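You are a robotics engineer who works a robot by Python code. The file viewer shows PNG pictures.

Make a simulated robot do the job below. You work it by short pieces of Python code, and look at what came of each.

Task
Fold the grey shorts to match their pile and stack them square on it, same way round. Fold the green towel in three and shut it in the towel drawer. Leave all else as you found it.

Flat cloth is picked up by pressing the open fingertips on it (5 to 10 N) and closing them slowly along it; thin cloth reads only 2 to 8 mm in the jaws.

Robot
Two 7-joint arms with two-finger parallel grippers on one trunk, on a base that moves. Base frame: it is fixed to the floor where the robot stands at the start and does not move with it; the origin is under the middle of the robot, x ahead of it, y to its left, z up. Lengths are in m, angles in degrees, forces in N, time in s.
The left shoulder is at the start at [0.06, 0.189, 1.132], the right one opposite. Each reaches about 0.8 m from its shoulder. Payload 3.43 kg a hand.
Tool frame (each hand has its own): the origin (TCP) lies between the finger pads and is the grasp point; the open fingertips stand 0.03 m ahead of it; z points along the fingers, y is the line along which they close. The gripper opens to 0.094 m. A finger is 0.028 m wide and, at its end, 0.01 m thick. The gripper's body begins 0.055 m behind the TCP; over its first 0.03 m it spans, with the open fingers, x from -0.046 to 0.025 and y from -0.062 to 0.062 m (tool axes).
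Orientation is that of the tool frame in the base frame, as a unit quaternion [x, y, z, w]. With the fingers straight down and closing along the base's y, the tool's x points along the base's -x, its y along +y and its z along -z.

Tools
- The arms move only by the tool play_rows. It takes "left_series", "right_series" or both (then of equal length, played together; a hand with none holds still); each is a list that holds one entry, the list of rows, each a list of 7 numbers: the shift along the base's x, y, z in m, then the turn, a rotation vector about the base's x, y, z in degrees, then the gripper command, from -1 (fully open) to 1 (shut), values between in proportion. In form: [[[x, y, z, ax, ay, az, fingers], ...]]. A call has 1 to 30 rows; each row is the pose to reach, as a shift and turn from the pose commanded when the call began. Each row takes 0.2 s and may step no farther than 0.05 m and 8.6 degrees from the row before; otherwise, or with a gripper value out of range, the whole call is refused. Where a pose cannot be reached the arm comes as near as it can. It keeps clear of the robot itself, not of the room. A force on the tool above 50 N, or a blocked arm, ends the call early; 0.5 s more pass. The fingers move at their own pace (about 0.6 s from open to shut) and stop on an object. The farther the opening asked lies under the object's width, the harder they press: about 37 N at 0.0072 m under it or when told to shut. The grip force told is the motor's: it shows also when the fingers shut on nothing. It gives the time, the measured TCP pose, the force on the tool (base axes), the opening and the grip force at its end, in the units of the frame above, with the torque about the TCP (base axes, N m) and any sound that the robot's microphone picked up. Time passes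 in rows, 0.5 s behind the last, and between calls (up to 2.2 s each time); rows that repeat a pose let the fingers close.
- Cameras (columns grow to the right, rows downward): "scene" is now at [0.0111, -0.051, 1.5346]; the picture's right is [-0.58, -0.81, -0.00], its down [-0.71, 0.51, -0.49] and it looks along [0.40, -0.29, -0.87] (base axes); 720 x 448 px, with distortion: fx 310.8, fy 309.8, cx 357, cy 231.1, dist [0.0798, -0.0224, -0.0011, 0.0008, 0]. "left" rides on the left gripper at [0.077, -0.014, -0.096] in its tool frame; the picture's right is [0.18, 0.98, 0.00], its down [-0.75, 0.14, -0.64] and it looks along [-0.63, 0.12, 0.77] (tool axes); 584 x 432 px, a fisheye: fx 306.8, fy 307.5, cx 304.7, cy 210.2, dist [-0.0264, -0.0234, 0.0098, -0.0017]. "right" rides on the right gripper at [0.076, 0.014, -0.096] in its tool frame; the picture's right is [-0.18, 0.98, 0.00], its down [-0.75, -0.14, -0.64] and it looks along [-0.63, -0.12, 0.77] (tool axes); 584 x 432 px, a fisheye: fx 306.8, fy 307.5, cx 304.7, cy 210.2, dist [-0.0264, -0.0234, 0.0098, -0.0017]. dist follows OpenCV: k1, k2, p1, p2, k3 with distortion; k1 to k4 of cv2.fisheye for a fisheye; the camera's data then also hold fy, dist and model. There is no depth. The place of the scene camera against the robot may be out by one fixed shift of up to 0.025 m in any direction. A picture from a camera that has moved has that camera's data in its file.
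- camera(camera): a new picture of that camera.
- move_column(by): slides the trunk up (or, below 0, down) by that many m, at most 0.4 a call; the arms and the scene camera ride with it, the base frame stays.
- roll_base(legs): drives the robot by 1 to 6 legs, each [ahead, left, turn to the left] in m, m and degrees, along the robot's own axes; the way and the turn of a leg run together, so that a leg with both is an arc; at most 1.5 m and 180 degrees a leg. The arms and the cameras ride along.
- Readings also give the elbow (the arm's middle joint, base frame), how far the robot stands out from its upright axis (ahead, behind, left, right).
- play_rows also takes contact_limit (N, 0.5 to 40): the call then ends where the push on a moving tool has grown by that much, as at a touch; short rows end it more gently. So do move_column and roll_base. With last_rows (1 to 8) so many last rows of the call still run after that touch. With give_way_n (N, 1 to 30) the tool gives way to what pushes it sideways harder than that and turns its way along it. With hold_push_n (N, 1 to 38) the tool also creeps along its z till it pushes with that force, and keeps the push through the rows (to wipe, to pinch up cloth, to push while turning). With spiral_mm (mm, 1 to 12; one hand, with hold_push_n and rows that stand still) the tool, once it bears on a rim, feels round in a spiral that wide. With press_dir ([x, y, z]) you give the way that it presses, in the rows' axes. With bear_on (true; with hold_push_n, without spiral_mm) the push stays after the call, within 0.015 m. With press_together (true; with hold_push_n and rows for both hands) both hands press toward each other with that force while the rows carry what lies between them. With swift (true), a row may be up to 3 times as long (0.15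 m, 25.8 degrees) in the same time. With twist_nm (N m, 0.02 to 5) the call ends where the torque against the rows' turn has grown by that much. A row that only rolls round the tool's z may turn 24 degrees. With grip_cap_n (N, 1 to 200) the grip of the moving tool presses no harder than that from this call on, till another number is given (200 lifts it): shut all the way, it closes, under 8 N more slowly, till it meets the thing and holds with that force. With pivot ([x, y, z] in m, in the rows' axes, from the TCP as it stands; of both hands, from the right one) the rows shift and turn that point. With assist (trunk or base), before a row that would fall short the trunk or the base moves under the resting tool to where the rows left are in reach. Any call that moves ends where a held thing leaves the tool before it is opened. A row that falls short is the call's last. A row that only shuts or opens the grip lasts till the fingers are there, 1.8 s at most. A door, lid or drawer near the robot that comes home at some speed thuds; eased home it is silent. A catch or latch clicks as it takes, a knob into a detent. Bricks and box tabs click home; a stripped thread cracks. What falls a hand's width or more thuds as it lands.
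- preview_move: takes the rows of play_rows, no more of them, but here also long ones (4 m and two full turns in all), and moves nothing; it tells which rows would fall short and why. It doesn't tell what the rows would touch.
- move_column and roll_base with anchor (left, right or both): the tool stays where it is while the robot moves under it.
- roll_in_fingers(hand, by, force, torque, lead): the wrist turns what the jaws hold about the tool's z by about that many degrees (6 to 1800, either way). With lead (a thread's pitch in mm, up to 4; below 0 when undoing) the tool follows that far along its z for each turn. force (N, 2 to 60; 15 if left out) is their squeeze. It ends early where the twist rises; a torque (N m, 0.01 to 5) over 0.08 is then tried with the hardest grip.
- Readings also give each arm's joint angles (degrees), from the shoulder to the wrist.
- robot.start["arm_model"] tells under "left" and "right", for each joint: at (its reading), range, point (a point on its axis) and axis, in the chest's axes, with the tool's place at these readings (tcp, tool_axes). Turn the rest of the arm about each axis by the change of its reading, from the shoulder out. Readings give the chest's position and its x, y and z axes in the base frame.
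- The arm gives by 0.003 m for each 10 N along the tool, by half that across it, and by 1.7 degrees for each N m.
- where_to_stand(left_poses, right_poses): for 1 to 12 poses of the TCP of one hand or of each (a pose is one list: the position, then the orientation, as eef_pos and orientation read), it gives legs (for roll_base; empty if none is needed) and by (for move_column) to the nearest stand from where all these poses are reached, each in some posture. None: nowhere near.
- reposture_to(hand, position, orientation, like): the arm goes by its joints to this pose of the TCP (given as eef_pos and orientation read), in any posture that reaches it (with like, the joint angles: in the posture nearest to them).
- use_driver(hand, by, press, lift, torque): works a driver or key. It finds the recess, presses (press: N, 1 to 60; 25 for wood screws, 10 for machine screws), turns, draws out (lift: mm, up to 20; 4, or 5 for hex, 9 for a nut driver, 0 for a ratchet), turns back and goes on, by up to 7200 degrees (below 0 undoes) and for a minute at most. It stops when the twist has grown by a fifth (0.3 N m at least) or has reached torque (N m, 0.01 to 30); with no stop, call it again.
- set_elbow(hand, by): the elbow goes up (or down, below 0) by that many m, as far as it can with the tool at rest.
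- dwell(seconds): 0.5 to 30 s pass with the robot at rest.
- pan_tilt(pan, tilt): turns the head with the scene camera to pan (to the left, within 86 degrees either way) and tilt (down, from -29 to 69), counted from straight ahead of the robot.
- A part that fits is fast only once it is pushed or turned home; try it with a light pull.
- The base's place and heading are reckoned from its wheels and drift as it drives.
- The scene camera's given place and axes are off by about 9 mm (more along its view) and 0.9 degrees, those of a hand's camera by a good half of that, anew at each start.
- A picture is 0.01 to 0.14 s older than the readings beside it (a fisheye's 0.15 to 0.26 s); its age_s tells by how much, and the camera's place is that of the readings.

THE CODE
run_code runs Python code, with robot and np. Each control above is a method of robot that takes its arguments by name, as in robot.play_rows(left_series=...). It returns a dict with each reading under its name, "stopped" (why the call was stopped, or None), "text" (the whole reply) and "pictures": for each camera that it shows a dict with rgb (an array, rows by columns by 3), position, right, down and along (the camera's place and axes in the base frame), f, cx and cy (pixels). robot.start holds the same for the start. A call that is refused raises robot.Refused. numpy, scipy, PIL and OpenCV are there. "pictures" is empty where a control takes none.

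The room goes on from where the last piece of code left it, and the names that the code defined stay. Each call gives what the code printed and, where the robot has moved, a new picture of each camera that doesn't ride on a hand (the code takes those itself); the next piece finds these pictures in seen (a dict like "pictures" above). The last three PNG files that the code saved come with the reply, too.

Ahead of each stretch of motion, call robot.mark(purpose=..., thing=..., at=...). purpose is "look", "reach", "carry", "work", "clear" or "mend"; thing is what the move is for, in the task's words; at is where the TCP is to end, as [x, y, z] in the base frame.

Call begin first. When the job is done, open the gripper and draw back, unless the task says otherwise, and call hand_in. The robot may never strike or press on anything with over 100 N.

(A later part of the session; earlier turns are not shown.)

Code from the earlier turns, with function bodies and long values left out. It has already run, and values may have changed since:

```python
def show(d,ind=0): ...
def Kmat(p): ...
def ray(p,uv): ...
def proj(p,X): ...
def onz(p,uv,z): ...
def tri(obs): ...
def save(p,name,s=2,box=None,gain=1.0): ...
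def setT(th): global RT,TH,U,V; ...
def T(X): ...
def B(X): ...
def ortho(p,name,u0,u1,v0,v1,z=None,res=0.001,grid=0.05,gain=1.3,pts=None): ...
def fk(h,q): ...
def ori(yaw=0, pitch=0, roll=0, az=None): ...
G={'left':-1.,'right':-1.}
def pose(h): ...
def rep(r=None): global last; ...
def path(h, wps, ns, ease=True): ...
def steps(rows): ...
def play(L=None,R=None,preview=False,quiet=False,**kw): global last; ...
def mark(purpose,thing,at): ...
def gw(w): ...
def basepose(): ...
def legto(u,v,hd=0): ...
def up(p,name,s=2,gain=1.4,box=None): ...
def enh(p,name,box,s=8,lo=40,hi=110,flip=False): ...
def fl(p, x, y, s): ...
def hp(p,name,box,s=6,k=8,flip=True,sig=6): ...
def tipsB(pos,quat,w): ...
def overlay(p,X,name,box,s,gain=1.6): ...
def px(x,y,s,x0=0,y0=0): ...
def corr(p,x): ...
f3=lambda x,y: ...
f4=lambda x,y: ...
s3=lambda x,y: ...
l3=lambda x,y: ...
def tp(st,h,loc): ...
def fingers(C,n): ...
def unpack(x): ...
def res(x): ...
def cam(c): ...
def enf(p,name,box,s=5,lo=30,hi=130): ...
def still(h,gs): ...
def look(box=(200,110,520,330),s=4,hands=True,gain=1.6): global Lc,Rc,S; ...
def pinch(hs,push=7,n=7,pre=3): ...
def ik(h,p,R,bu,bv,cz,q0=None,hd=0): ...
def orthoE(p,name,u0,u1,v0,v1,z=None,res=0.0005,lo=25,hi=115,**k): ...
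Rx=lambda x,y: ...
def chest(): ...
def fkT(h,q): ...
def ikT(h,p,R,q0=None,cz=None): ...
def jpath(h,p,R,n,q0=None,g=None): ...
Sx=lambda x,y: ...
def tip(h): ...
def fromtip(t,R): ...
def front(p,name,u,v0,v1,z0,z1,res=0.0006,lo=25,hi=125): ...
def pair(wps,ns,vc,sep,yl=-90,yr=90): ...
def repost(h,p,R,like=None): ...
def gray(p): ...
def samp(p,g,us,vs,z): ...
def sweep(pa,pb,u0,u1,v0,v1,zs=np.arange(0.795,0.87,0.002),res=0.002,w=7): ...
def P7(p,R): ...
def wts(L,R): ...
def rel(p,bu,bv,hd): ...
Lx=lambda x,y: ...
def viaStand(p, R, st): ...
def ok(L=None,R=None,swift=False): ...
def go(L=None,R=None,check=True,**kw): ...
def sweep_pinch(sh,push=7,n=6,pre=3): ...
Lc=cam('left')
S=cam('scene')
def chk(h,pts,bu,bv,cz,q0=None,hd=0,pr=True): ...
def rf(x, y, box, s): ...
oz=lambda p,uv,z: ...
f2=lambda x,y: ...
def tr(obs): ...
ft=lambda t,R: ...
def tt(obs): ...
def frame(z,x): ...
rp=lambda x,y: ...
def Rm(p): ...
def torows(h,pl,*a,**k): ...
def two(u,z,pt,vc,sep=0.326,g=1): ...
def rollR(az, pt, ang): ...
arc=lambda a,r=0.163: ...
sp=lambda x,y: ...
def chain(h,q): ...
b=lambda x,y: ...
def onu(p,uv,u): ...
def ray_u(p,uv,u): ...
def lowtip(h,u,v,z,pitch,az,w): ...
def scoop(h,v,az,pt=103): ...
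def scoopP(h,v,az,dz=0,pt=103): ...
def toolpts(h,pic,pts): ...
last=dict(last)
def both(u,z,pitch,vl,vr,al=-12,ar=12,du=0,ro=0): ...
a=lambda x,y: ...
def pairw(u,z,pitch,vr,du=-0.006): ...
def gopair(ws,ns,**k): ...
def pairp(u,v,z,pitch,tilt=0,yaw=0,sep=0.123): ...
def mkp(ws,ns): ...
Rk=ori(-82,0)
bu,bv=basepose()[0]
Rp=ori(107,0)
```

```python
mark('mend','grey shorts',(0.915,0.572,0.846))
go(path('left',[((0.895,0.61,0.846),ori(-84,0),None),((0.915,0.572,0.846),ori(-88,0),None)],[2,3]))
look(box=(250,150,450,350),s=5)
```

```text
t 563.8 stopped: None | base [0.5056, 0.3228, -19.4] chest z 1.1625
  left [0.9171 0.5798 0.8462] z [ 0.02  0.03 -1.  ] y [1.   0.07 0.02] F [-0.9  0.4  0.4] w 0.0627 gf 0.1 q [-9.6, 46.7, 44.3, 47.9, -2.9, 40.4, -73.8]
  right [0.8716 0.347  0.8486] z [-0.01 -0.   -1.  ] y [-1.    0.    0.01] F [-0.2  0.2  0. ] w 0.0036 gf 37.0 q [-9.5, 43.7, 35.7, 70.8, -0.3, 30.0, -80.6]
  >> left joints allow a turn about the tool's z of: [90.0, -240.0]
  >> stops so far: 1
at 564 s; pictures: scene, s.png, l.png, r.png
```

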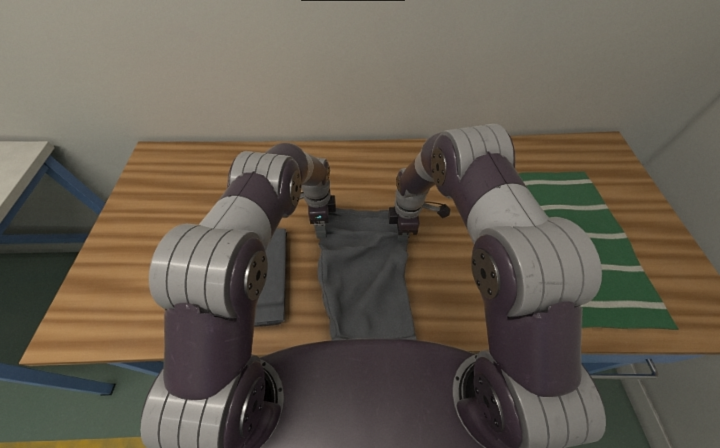

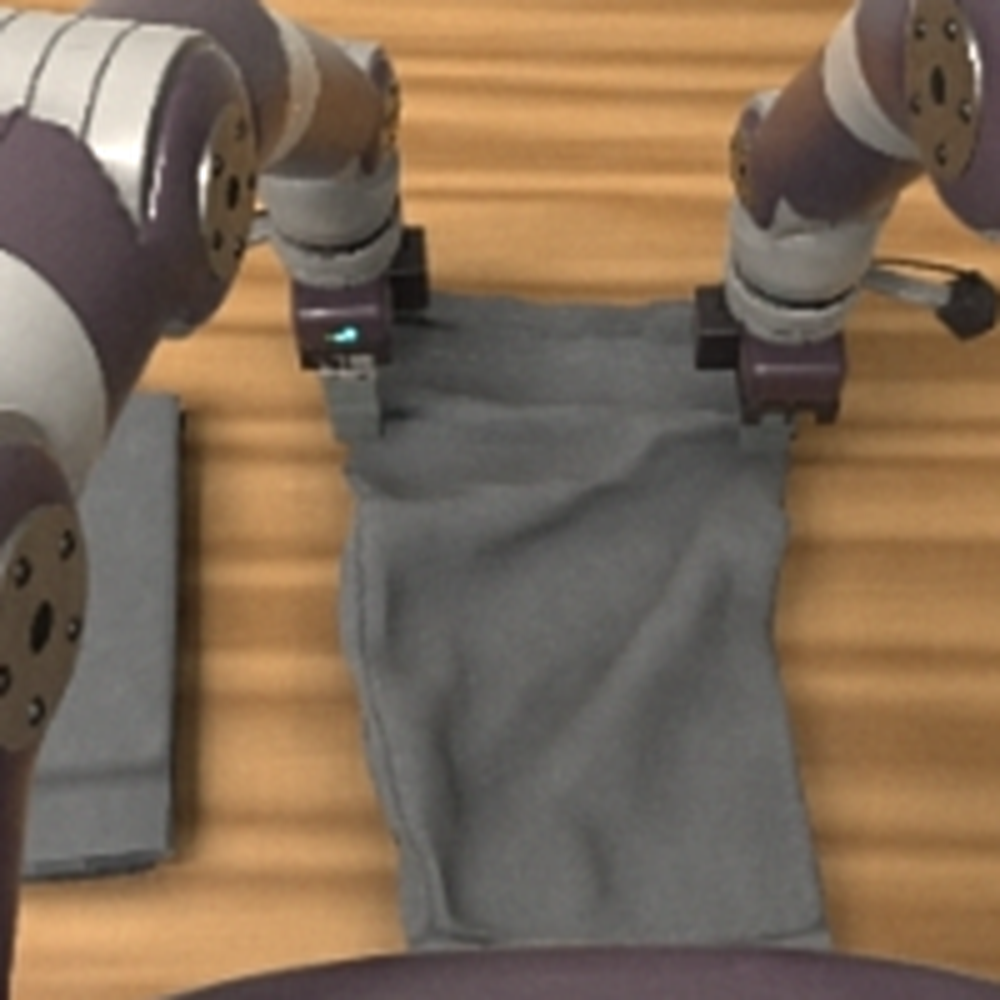

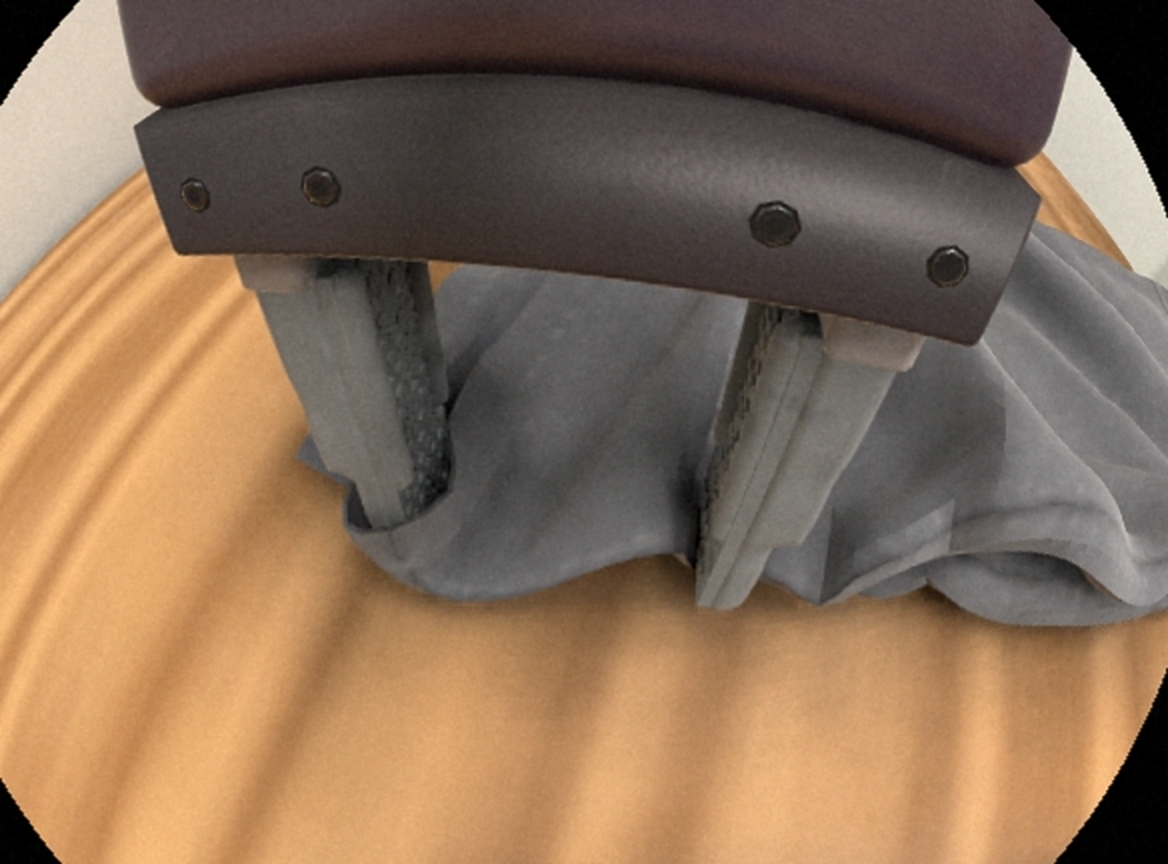

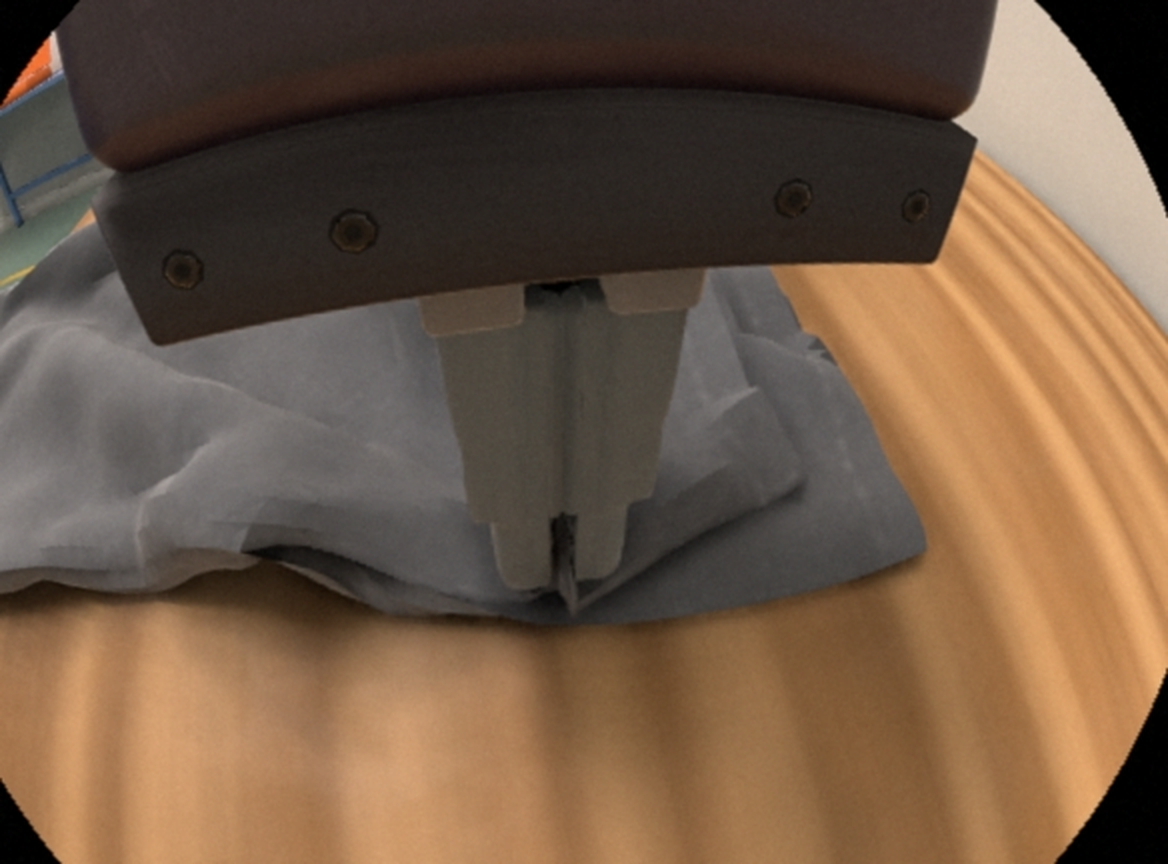

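```python
mark('clear','grey shorts',(0.94,0.585,0.92))
go(path('left',[((0.935,0.575,0.862),ori(-88,0),None),((0.942,0.578,0.92),ori(-88,3,az=0),None)],[2,3]))
look(box=(250,150,450,350),s=5)
```

```text
t 565.3 stopped: None | base [0.5056, 0.3228, -19.4] chest z 1.1625
  left [0.9418 0.5778 0.9197] z [ 0.05 -0.01 -1.  ] y [1.   0.03 0.05] F [-1.5 -1.3 -0.1] w 0.0627 gf 0.0 q [-8.6, 40.3, 40.6, 49.4, -0.1, 46.7, -79.2]
  right [0.8718 0.3474 0.8489] z [-0. -0. -1.] y [-1.  0.  0.] F [0.8 1.7 0.5] w 0.0036 gf 36.8 q [-9.5, 43.7, 35.7, 70.8, -0.1, 30.0, -80.7]
  >> left joints allow a turn about the tool's z of: [90.0, -250.0]
  >> stops so far: 1
at 565 s; pictures: scene, s.png, l.png, r.png
```

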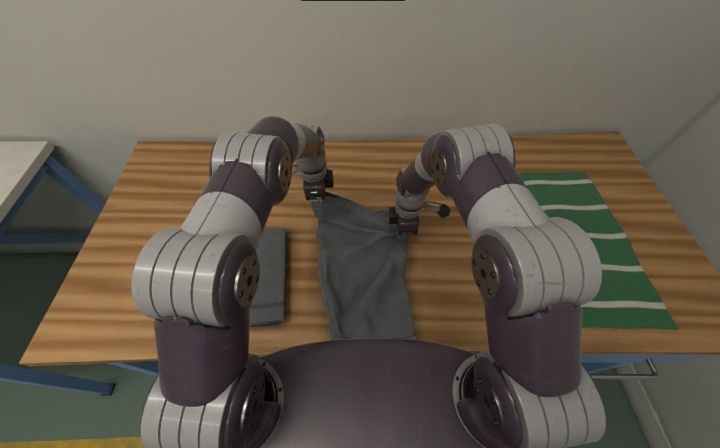

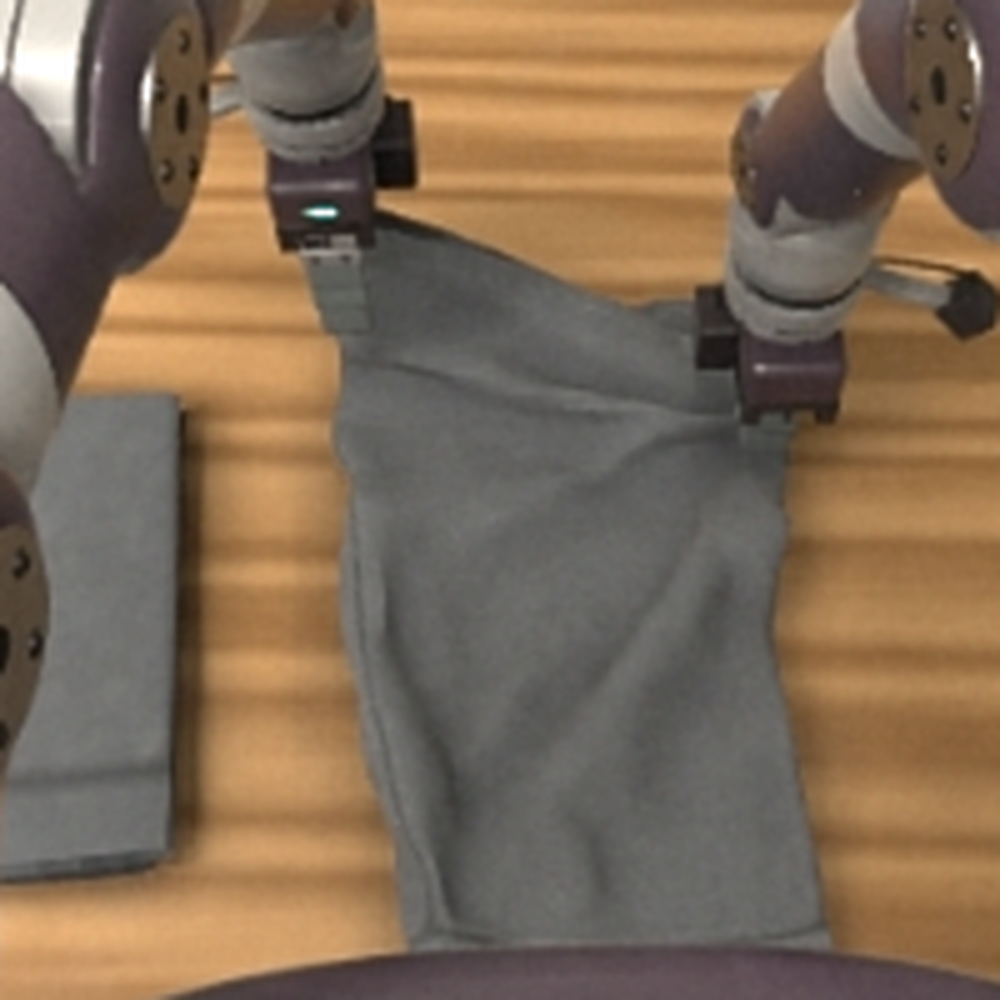

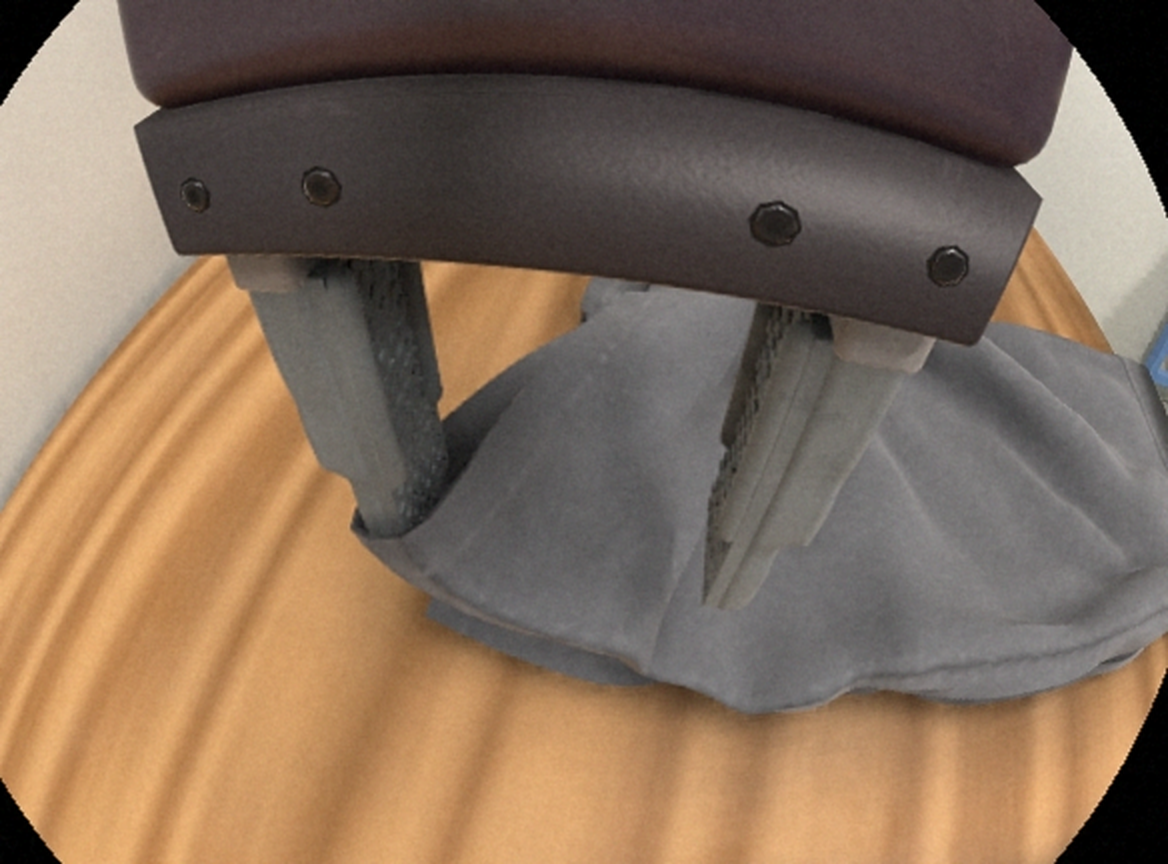

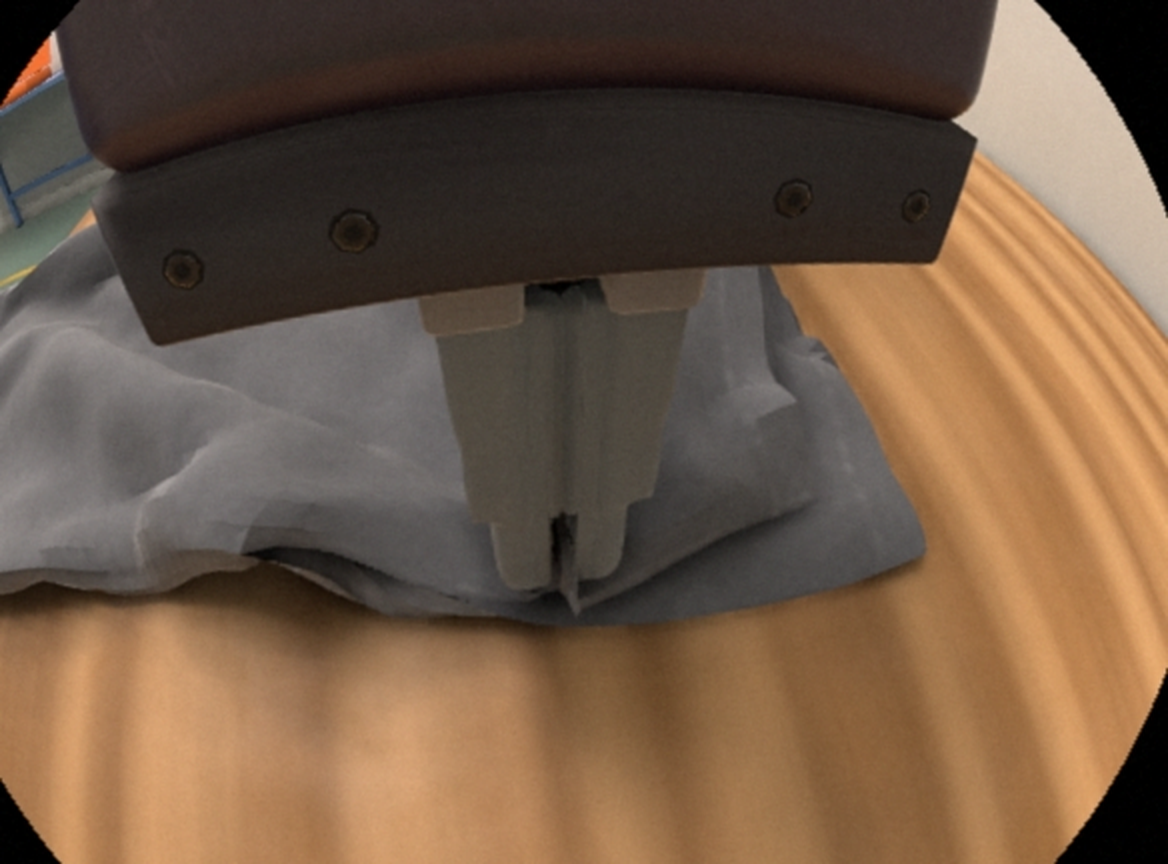

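```python
mark('clear','grey shorts',(0.94,0.55,0.925))
go(path('left',[((0.94,0.548,0.922),ori(-88,3,az=0),None)],[2]))
look(box=(250,150,450,350),s=5)
```

```text
t 566.3 stopped: None | base [0.5056, 0.3228, -19.4] chest z 1.1574
  left [0.9404 0.5478 0.9229] z [ 0.06  0.01 -1.  ] y [1.   0.04 0.06] F [0.  0.5 0.5] w 0.0627 gf 0.1 q [-12.4, 40.2, 40.0, 48.6, -1.6, 48.1, -73.7]
  right [0.8713 0.3465 0.8488] z [-0.01 -0.   -1.  ] y [-1.    0.    0.01] F [-0.1  0.3  0.3] w 0.0036 gf 37.0 q [-9.4, 42.9, 35.7, 71.3, -0.3, 30.3, -80.6]
  >> left joints allow a turn about the tool's z of: [90.0, -240.0]
  >> stops so far: 1
at 566 s; pictures: scene, s.png, l.png, r.png
```

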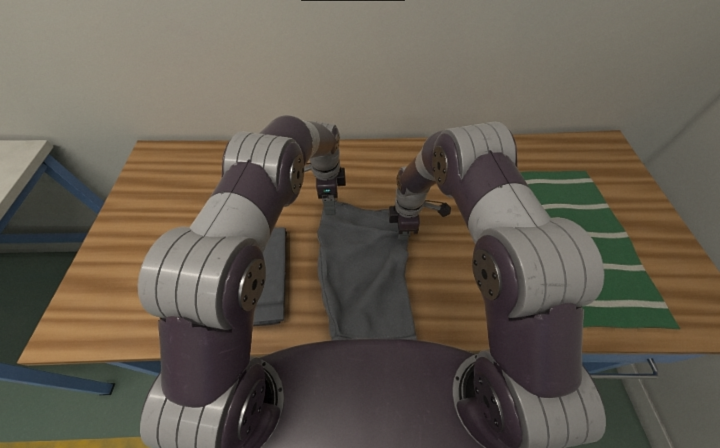

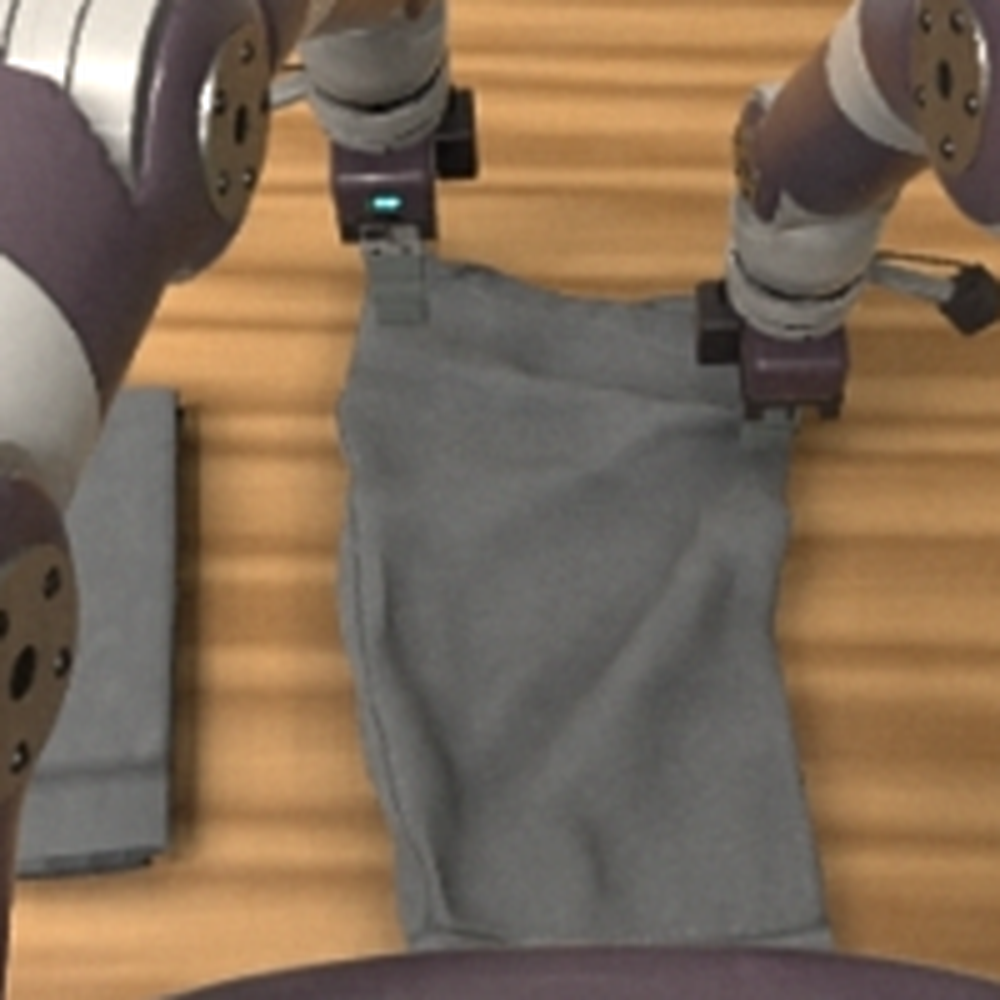

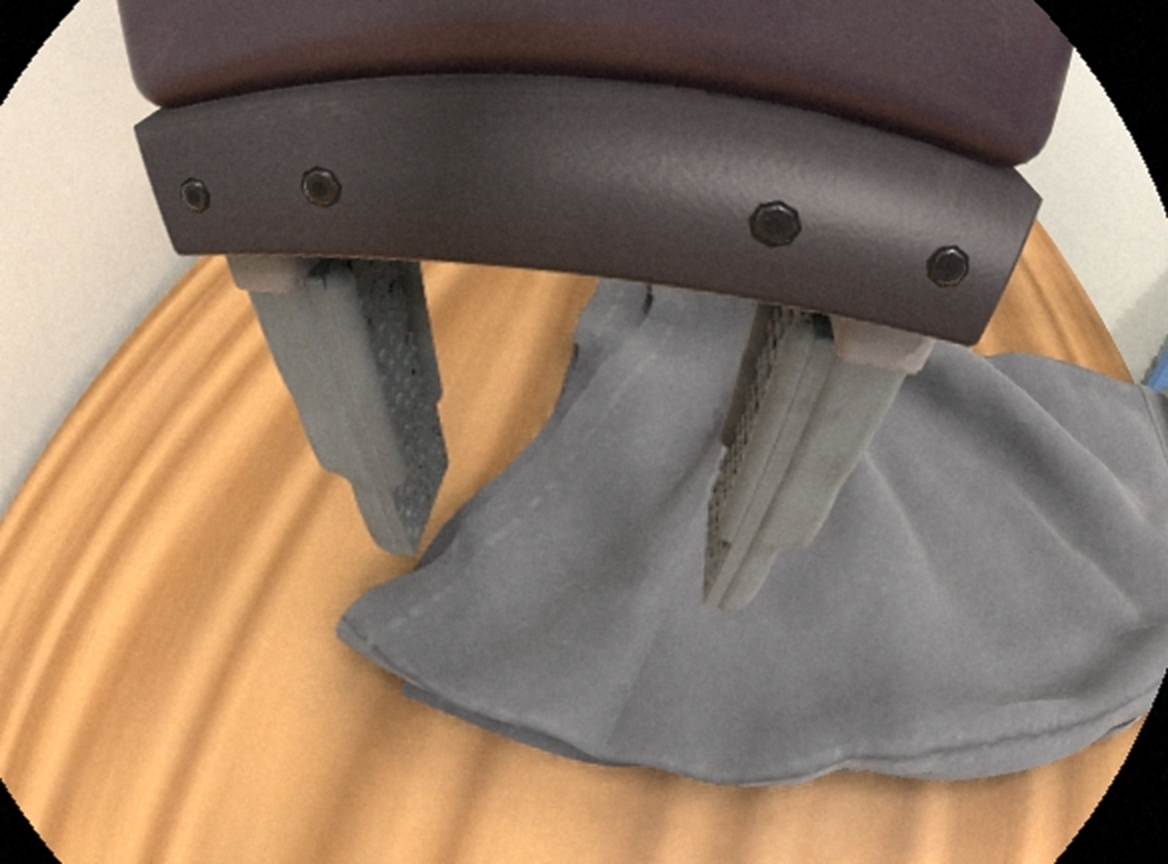

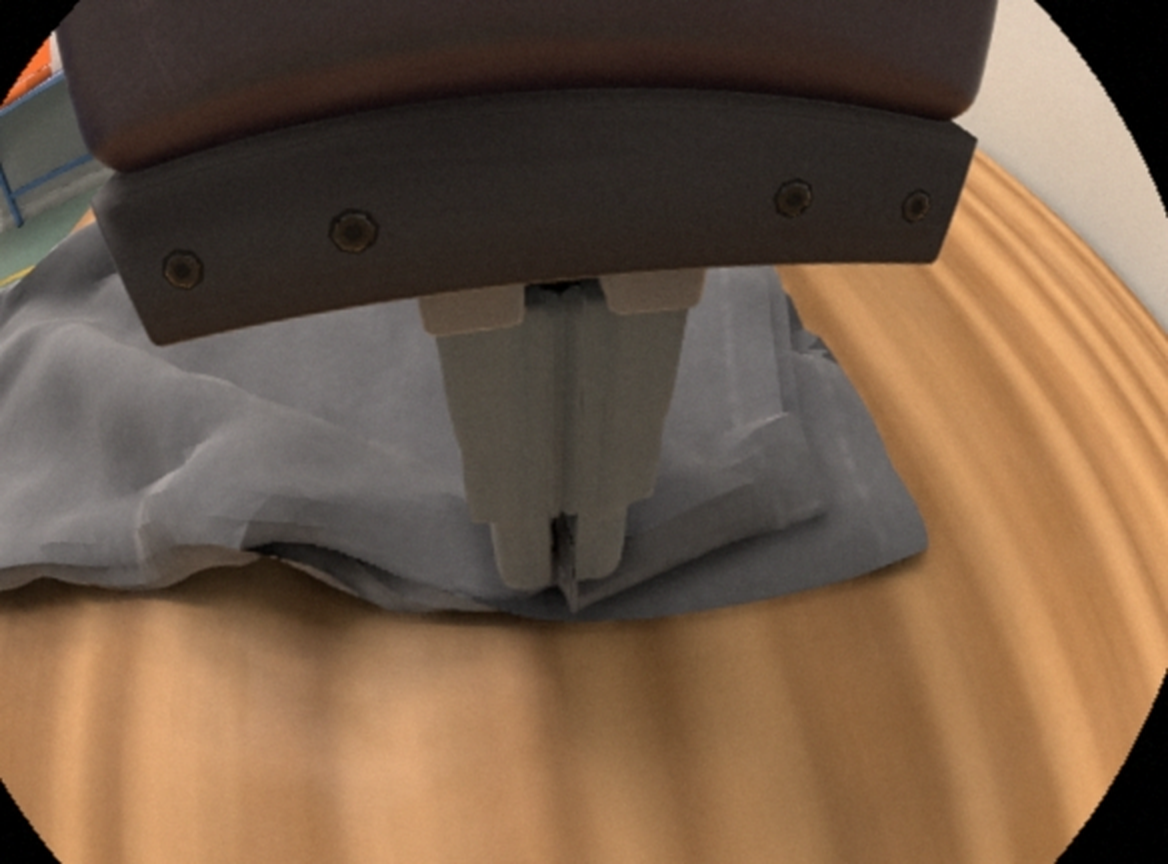

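```python
import inspect
print(pose('left'),pose('right'),basepose())
```

```text
(array([0.9404, 0.5478, 0.9229]), Rotation.from_matrix(array([[-0.0438,  0.9975,  0.0561],
                            [ 0.999 ,  0.0434,  0.0076],
                            [ 0.0051,  0.0564, -0.9984]]))) (array([0.8713, 0.3465, 0.8488]), Rotation.from_matrix(array([[-0.0019, -1.    , -0.0051],
                            [-1.    ,  0.002 , -0.0037],
                            [ 0.0037,  0.0051, -1.    ]]))) (array([0.3762, 0.4672]), np.float64(-0.7999999999999972))
at 566 s; pictures: none, as the robot has not moved
```

```python
look((100,0,620,448),2)
rep()
```

```text
t 566.3 stopped: None | base [0.5056, 0.3228, -19.4] chest z 1.1574
  left [0.9404 0.5478 0.9229] z [ 0.06  0.01 -1.  ] y [1.   0.04 0.06] F [0.  0.5 0.5] w 0.0627 gf 0.1 q [-12.4, 40.2, 40.0, 48.6, -1.6, 48.1, -73.7]
  right [0.8713 0.3465 0.8488] z [-0.01 -0.   -1.  ] y [-1.    0.    0.01] F [-0.1  0.3  0.3] w 0.0036 gf 37.0 q [-9.4, 42.9, 35.7, 71.3, -0.3, 30.3, -80.6]
  >> left joints allow a turn about the tool's z of: [90.0, -240.0]
  >> stops so far: 1
at 567 s; pictures: s.png, l.png, r.png
```

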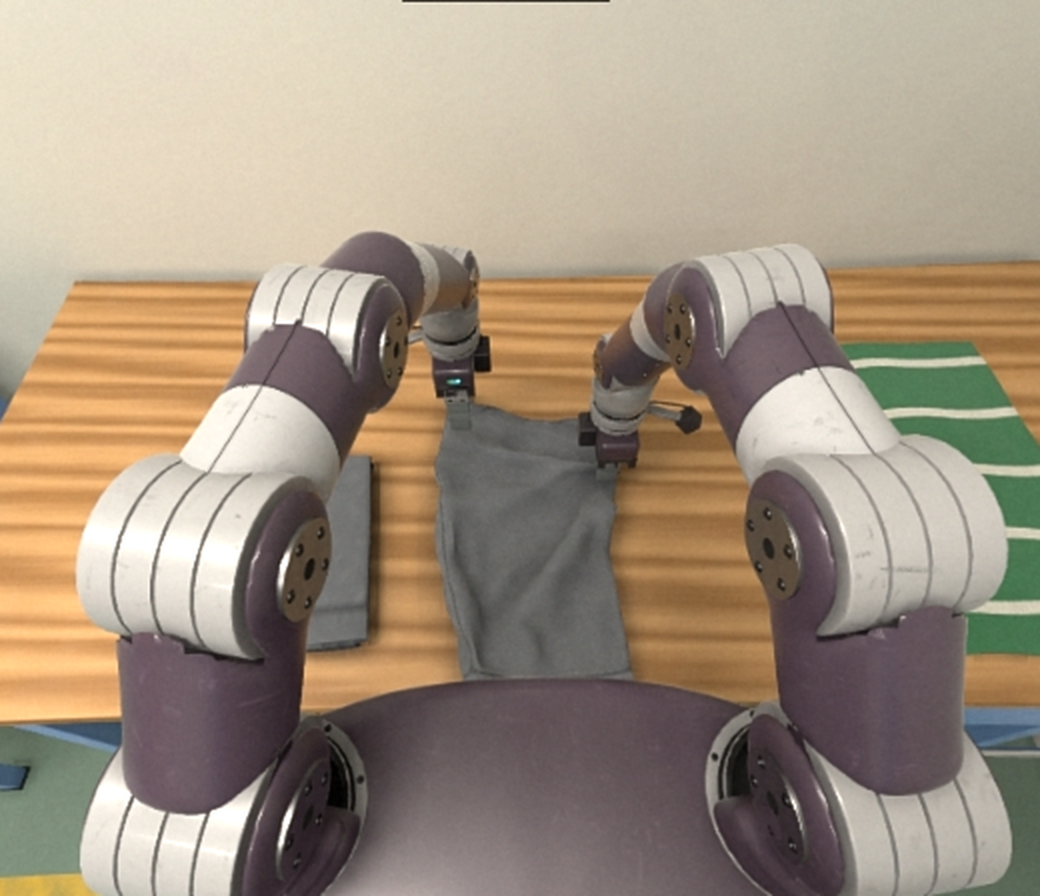

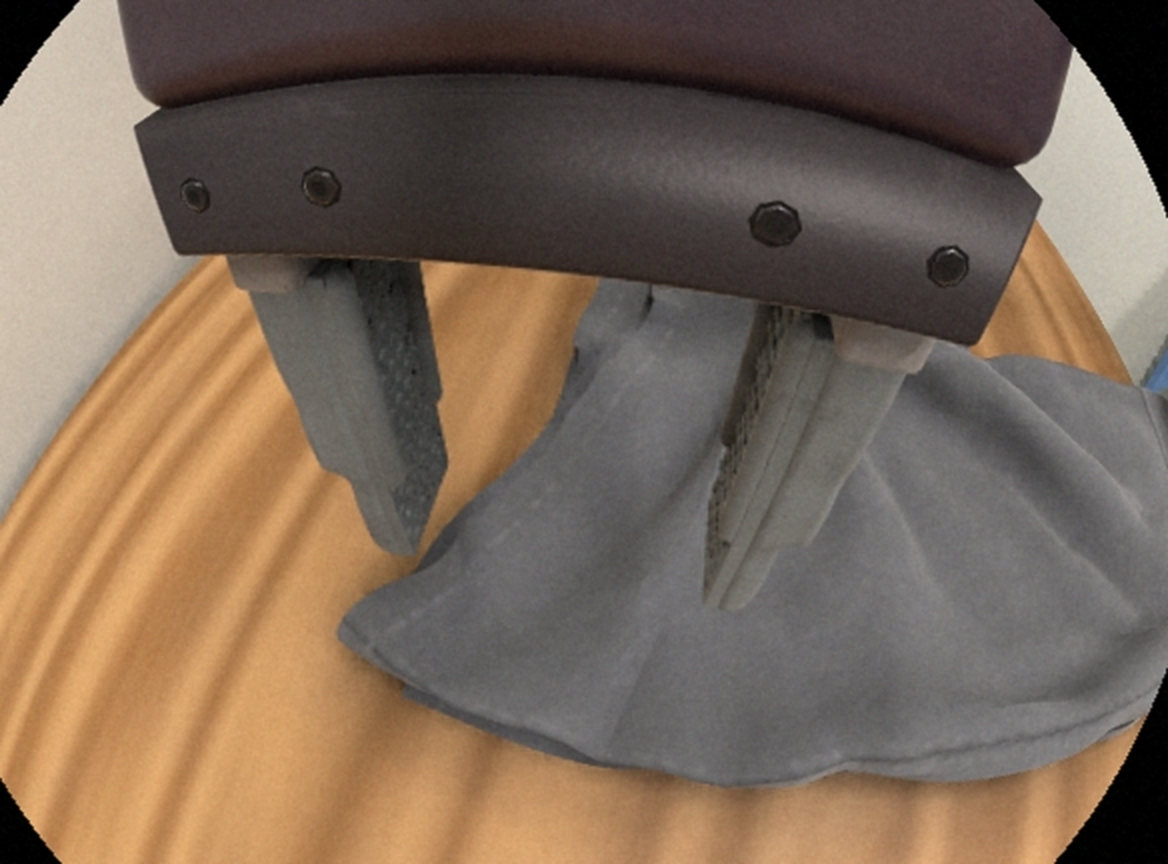

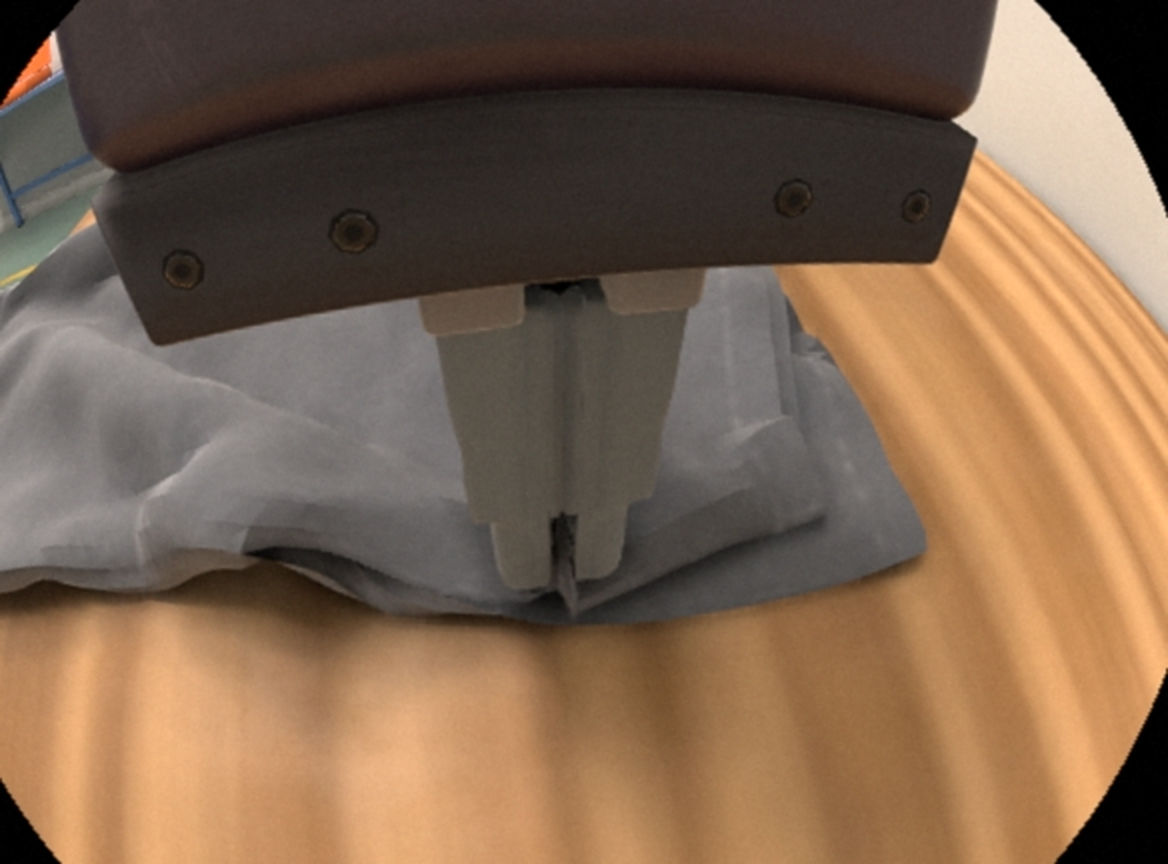

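```python
mark('clear','grey shorts',(0.86,0.34,0.93))
R=path('right',[((0.873,0.3465,0.844),None,gw(0.012)),((0.873,0.3465,0.845),None,gw(0.045)),((0.86,0.34,0.93),ori(90,0),gw(0.058))],[1,2,3])
go(None,R)
mark('reach','grey shorts',(0.62,0.34,0.93))
rep(robot.roll_base(legs=[legto(0.135,0.455,0)]))
print(basepose())
look((200,60,520,400),3)
```

```text
t 569.3 stopped: None | base [0.5056, 0.3228, -19.4] chest z 1.1581
  left [0.9403 0.5477 0.9227] z [ 0.05  0.01 -1.  ] y [1.   0.04 0.05] F [-0.3  0.1  0.5] w 0.0627 gf 0.1 q [-12.4, 40.3, 40.0, 48.6, -1.5, 48.0, -73.8]
  right [0.8603 0.3414 0.9304] z [-0.  0. -1.] y [-1.  0.  0.] F [-0.1 -0.4 -0.2] w 0.0576 gf 0.1 q [-8.8, 29.4, 34.6, 79.9, 0.3, 35.9, -81.7]
  >> right joints allow a turn about the tool's z of: [250.0, -90.0]
  >> stops so far: 1
t 571.7 stopped: None | base [0.278, 0.3872, -18.0] chest z 1.1582
  left [0.6985 0.5442 0.9225] z [ 0.05  0.01 -1.  ] y [1.   0.06 0.05] F [-0.   0.4  0.5] w 0.0627 gf 0.1 q [-12.4, 40.4, 40.0, 48.5, -1.5, 48.0, -73.8]
  right [0.6217 0.3369 0.9303] z [-0.  0. -1.] y [-1.   -0.01  0.  ] F [ 0.  -0.1  0.1] w 0.0576 gf 0.0 q [-8.8, 29.5, 34.6, 79.9, 0.3, 35.9, -81.7]
  >> stops so far: 1
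(array([0.14  , 0.4556]), np.float64(0.6000000000000014))
at 572 s; pictures: scene, s.png, l.png, r.png
```

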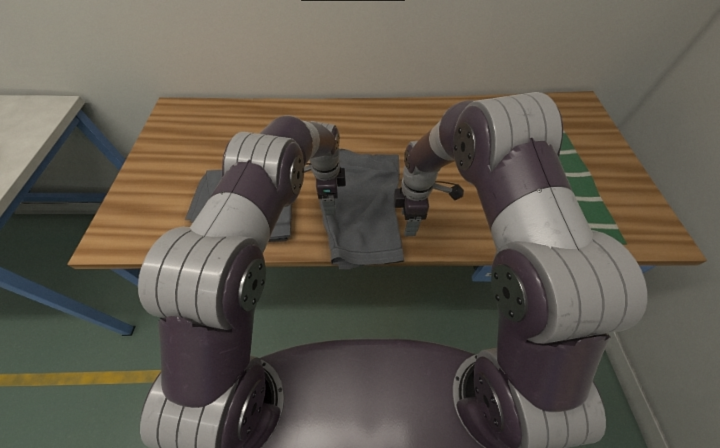

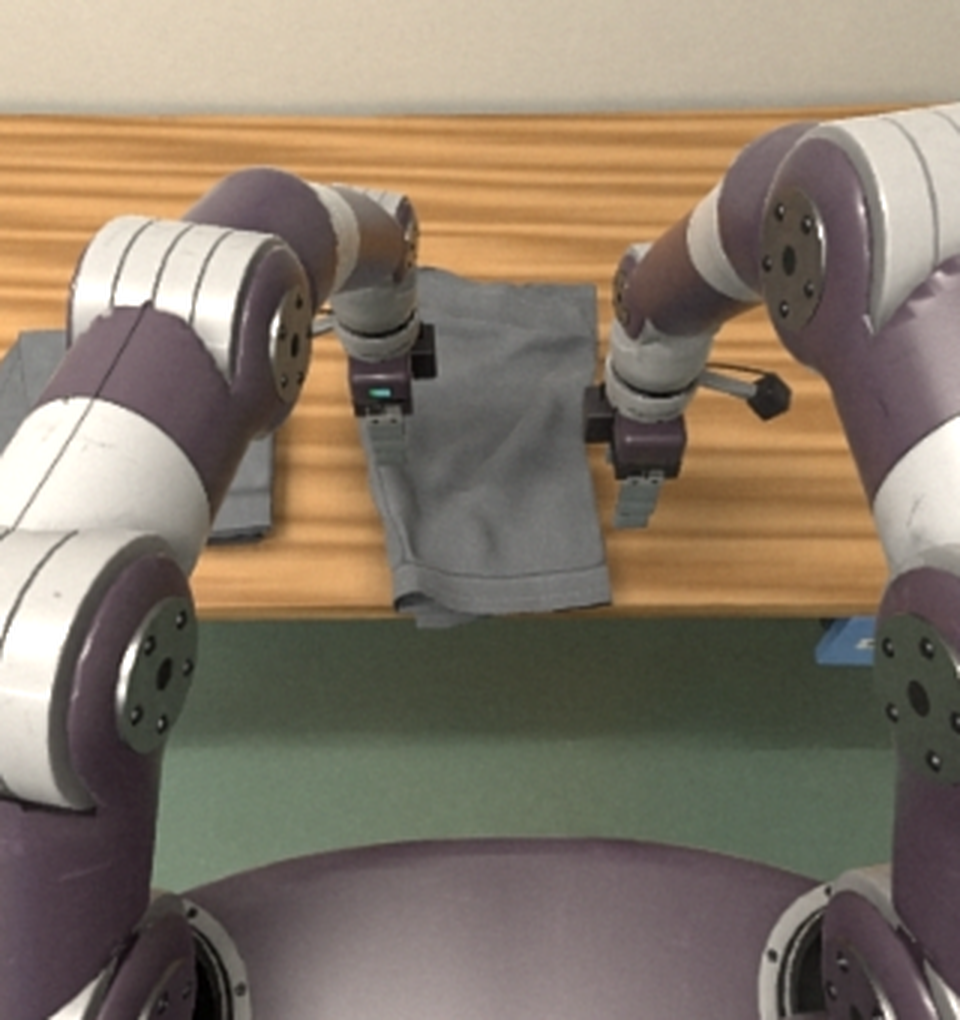

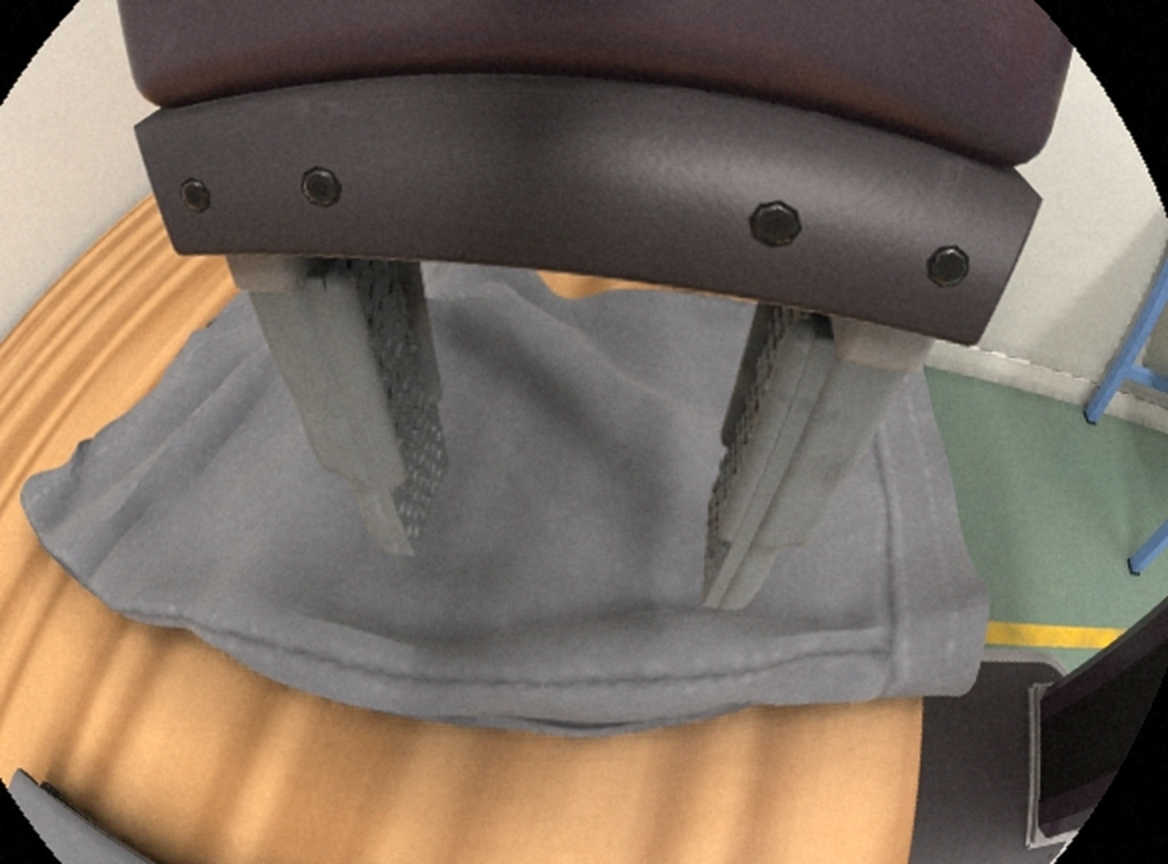

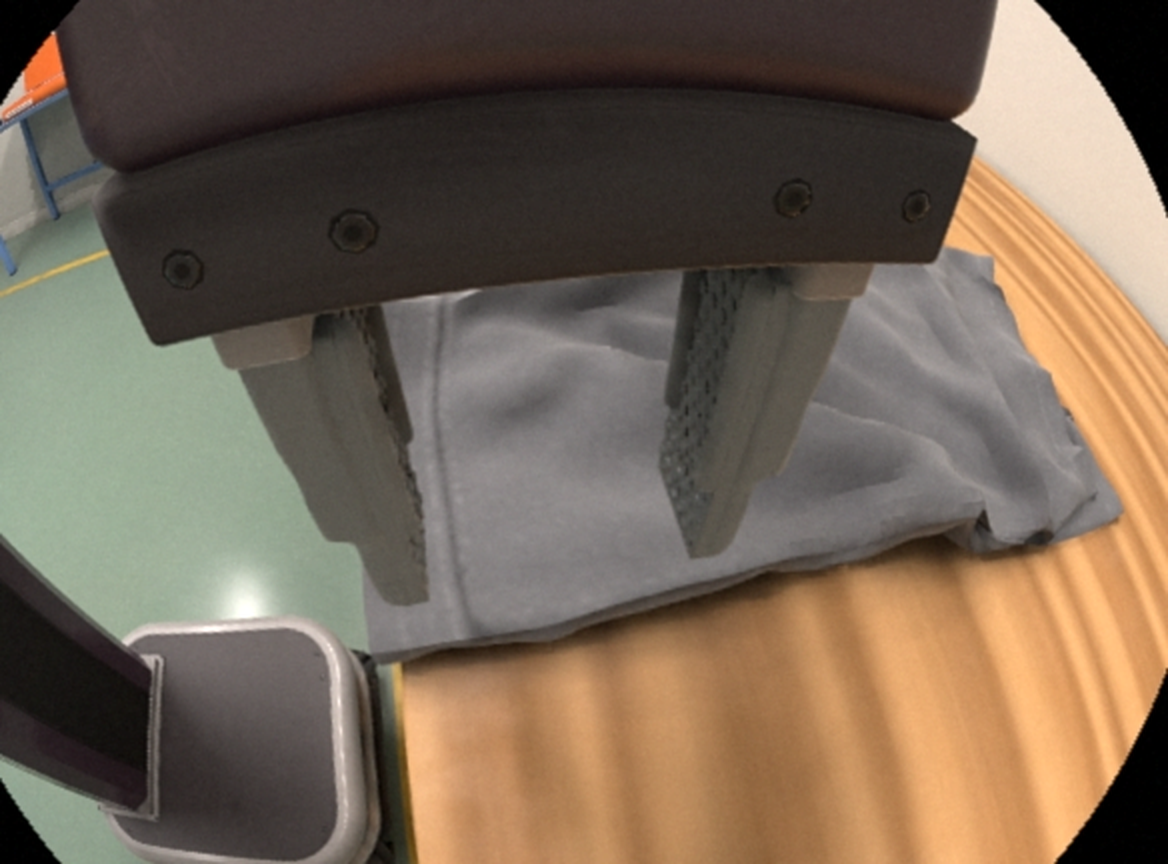

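```python
orthoE(S,'a.png',0.48,1.05,0.27,0.68,z=0.812,res=0.0006,lo=30,hi=130)
save(S,'b.png',10,(318,225,418,280),1.8)
orthoE(Lc,'c.png',0.48,1.05,0.30,0.68,z=0.812,res=0.0006,lo=30,hi=130)
```

```text
at 572 s; pictures: a.png, b.png, c.png
```

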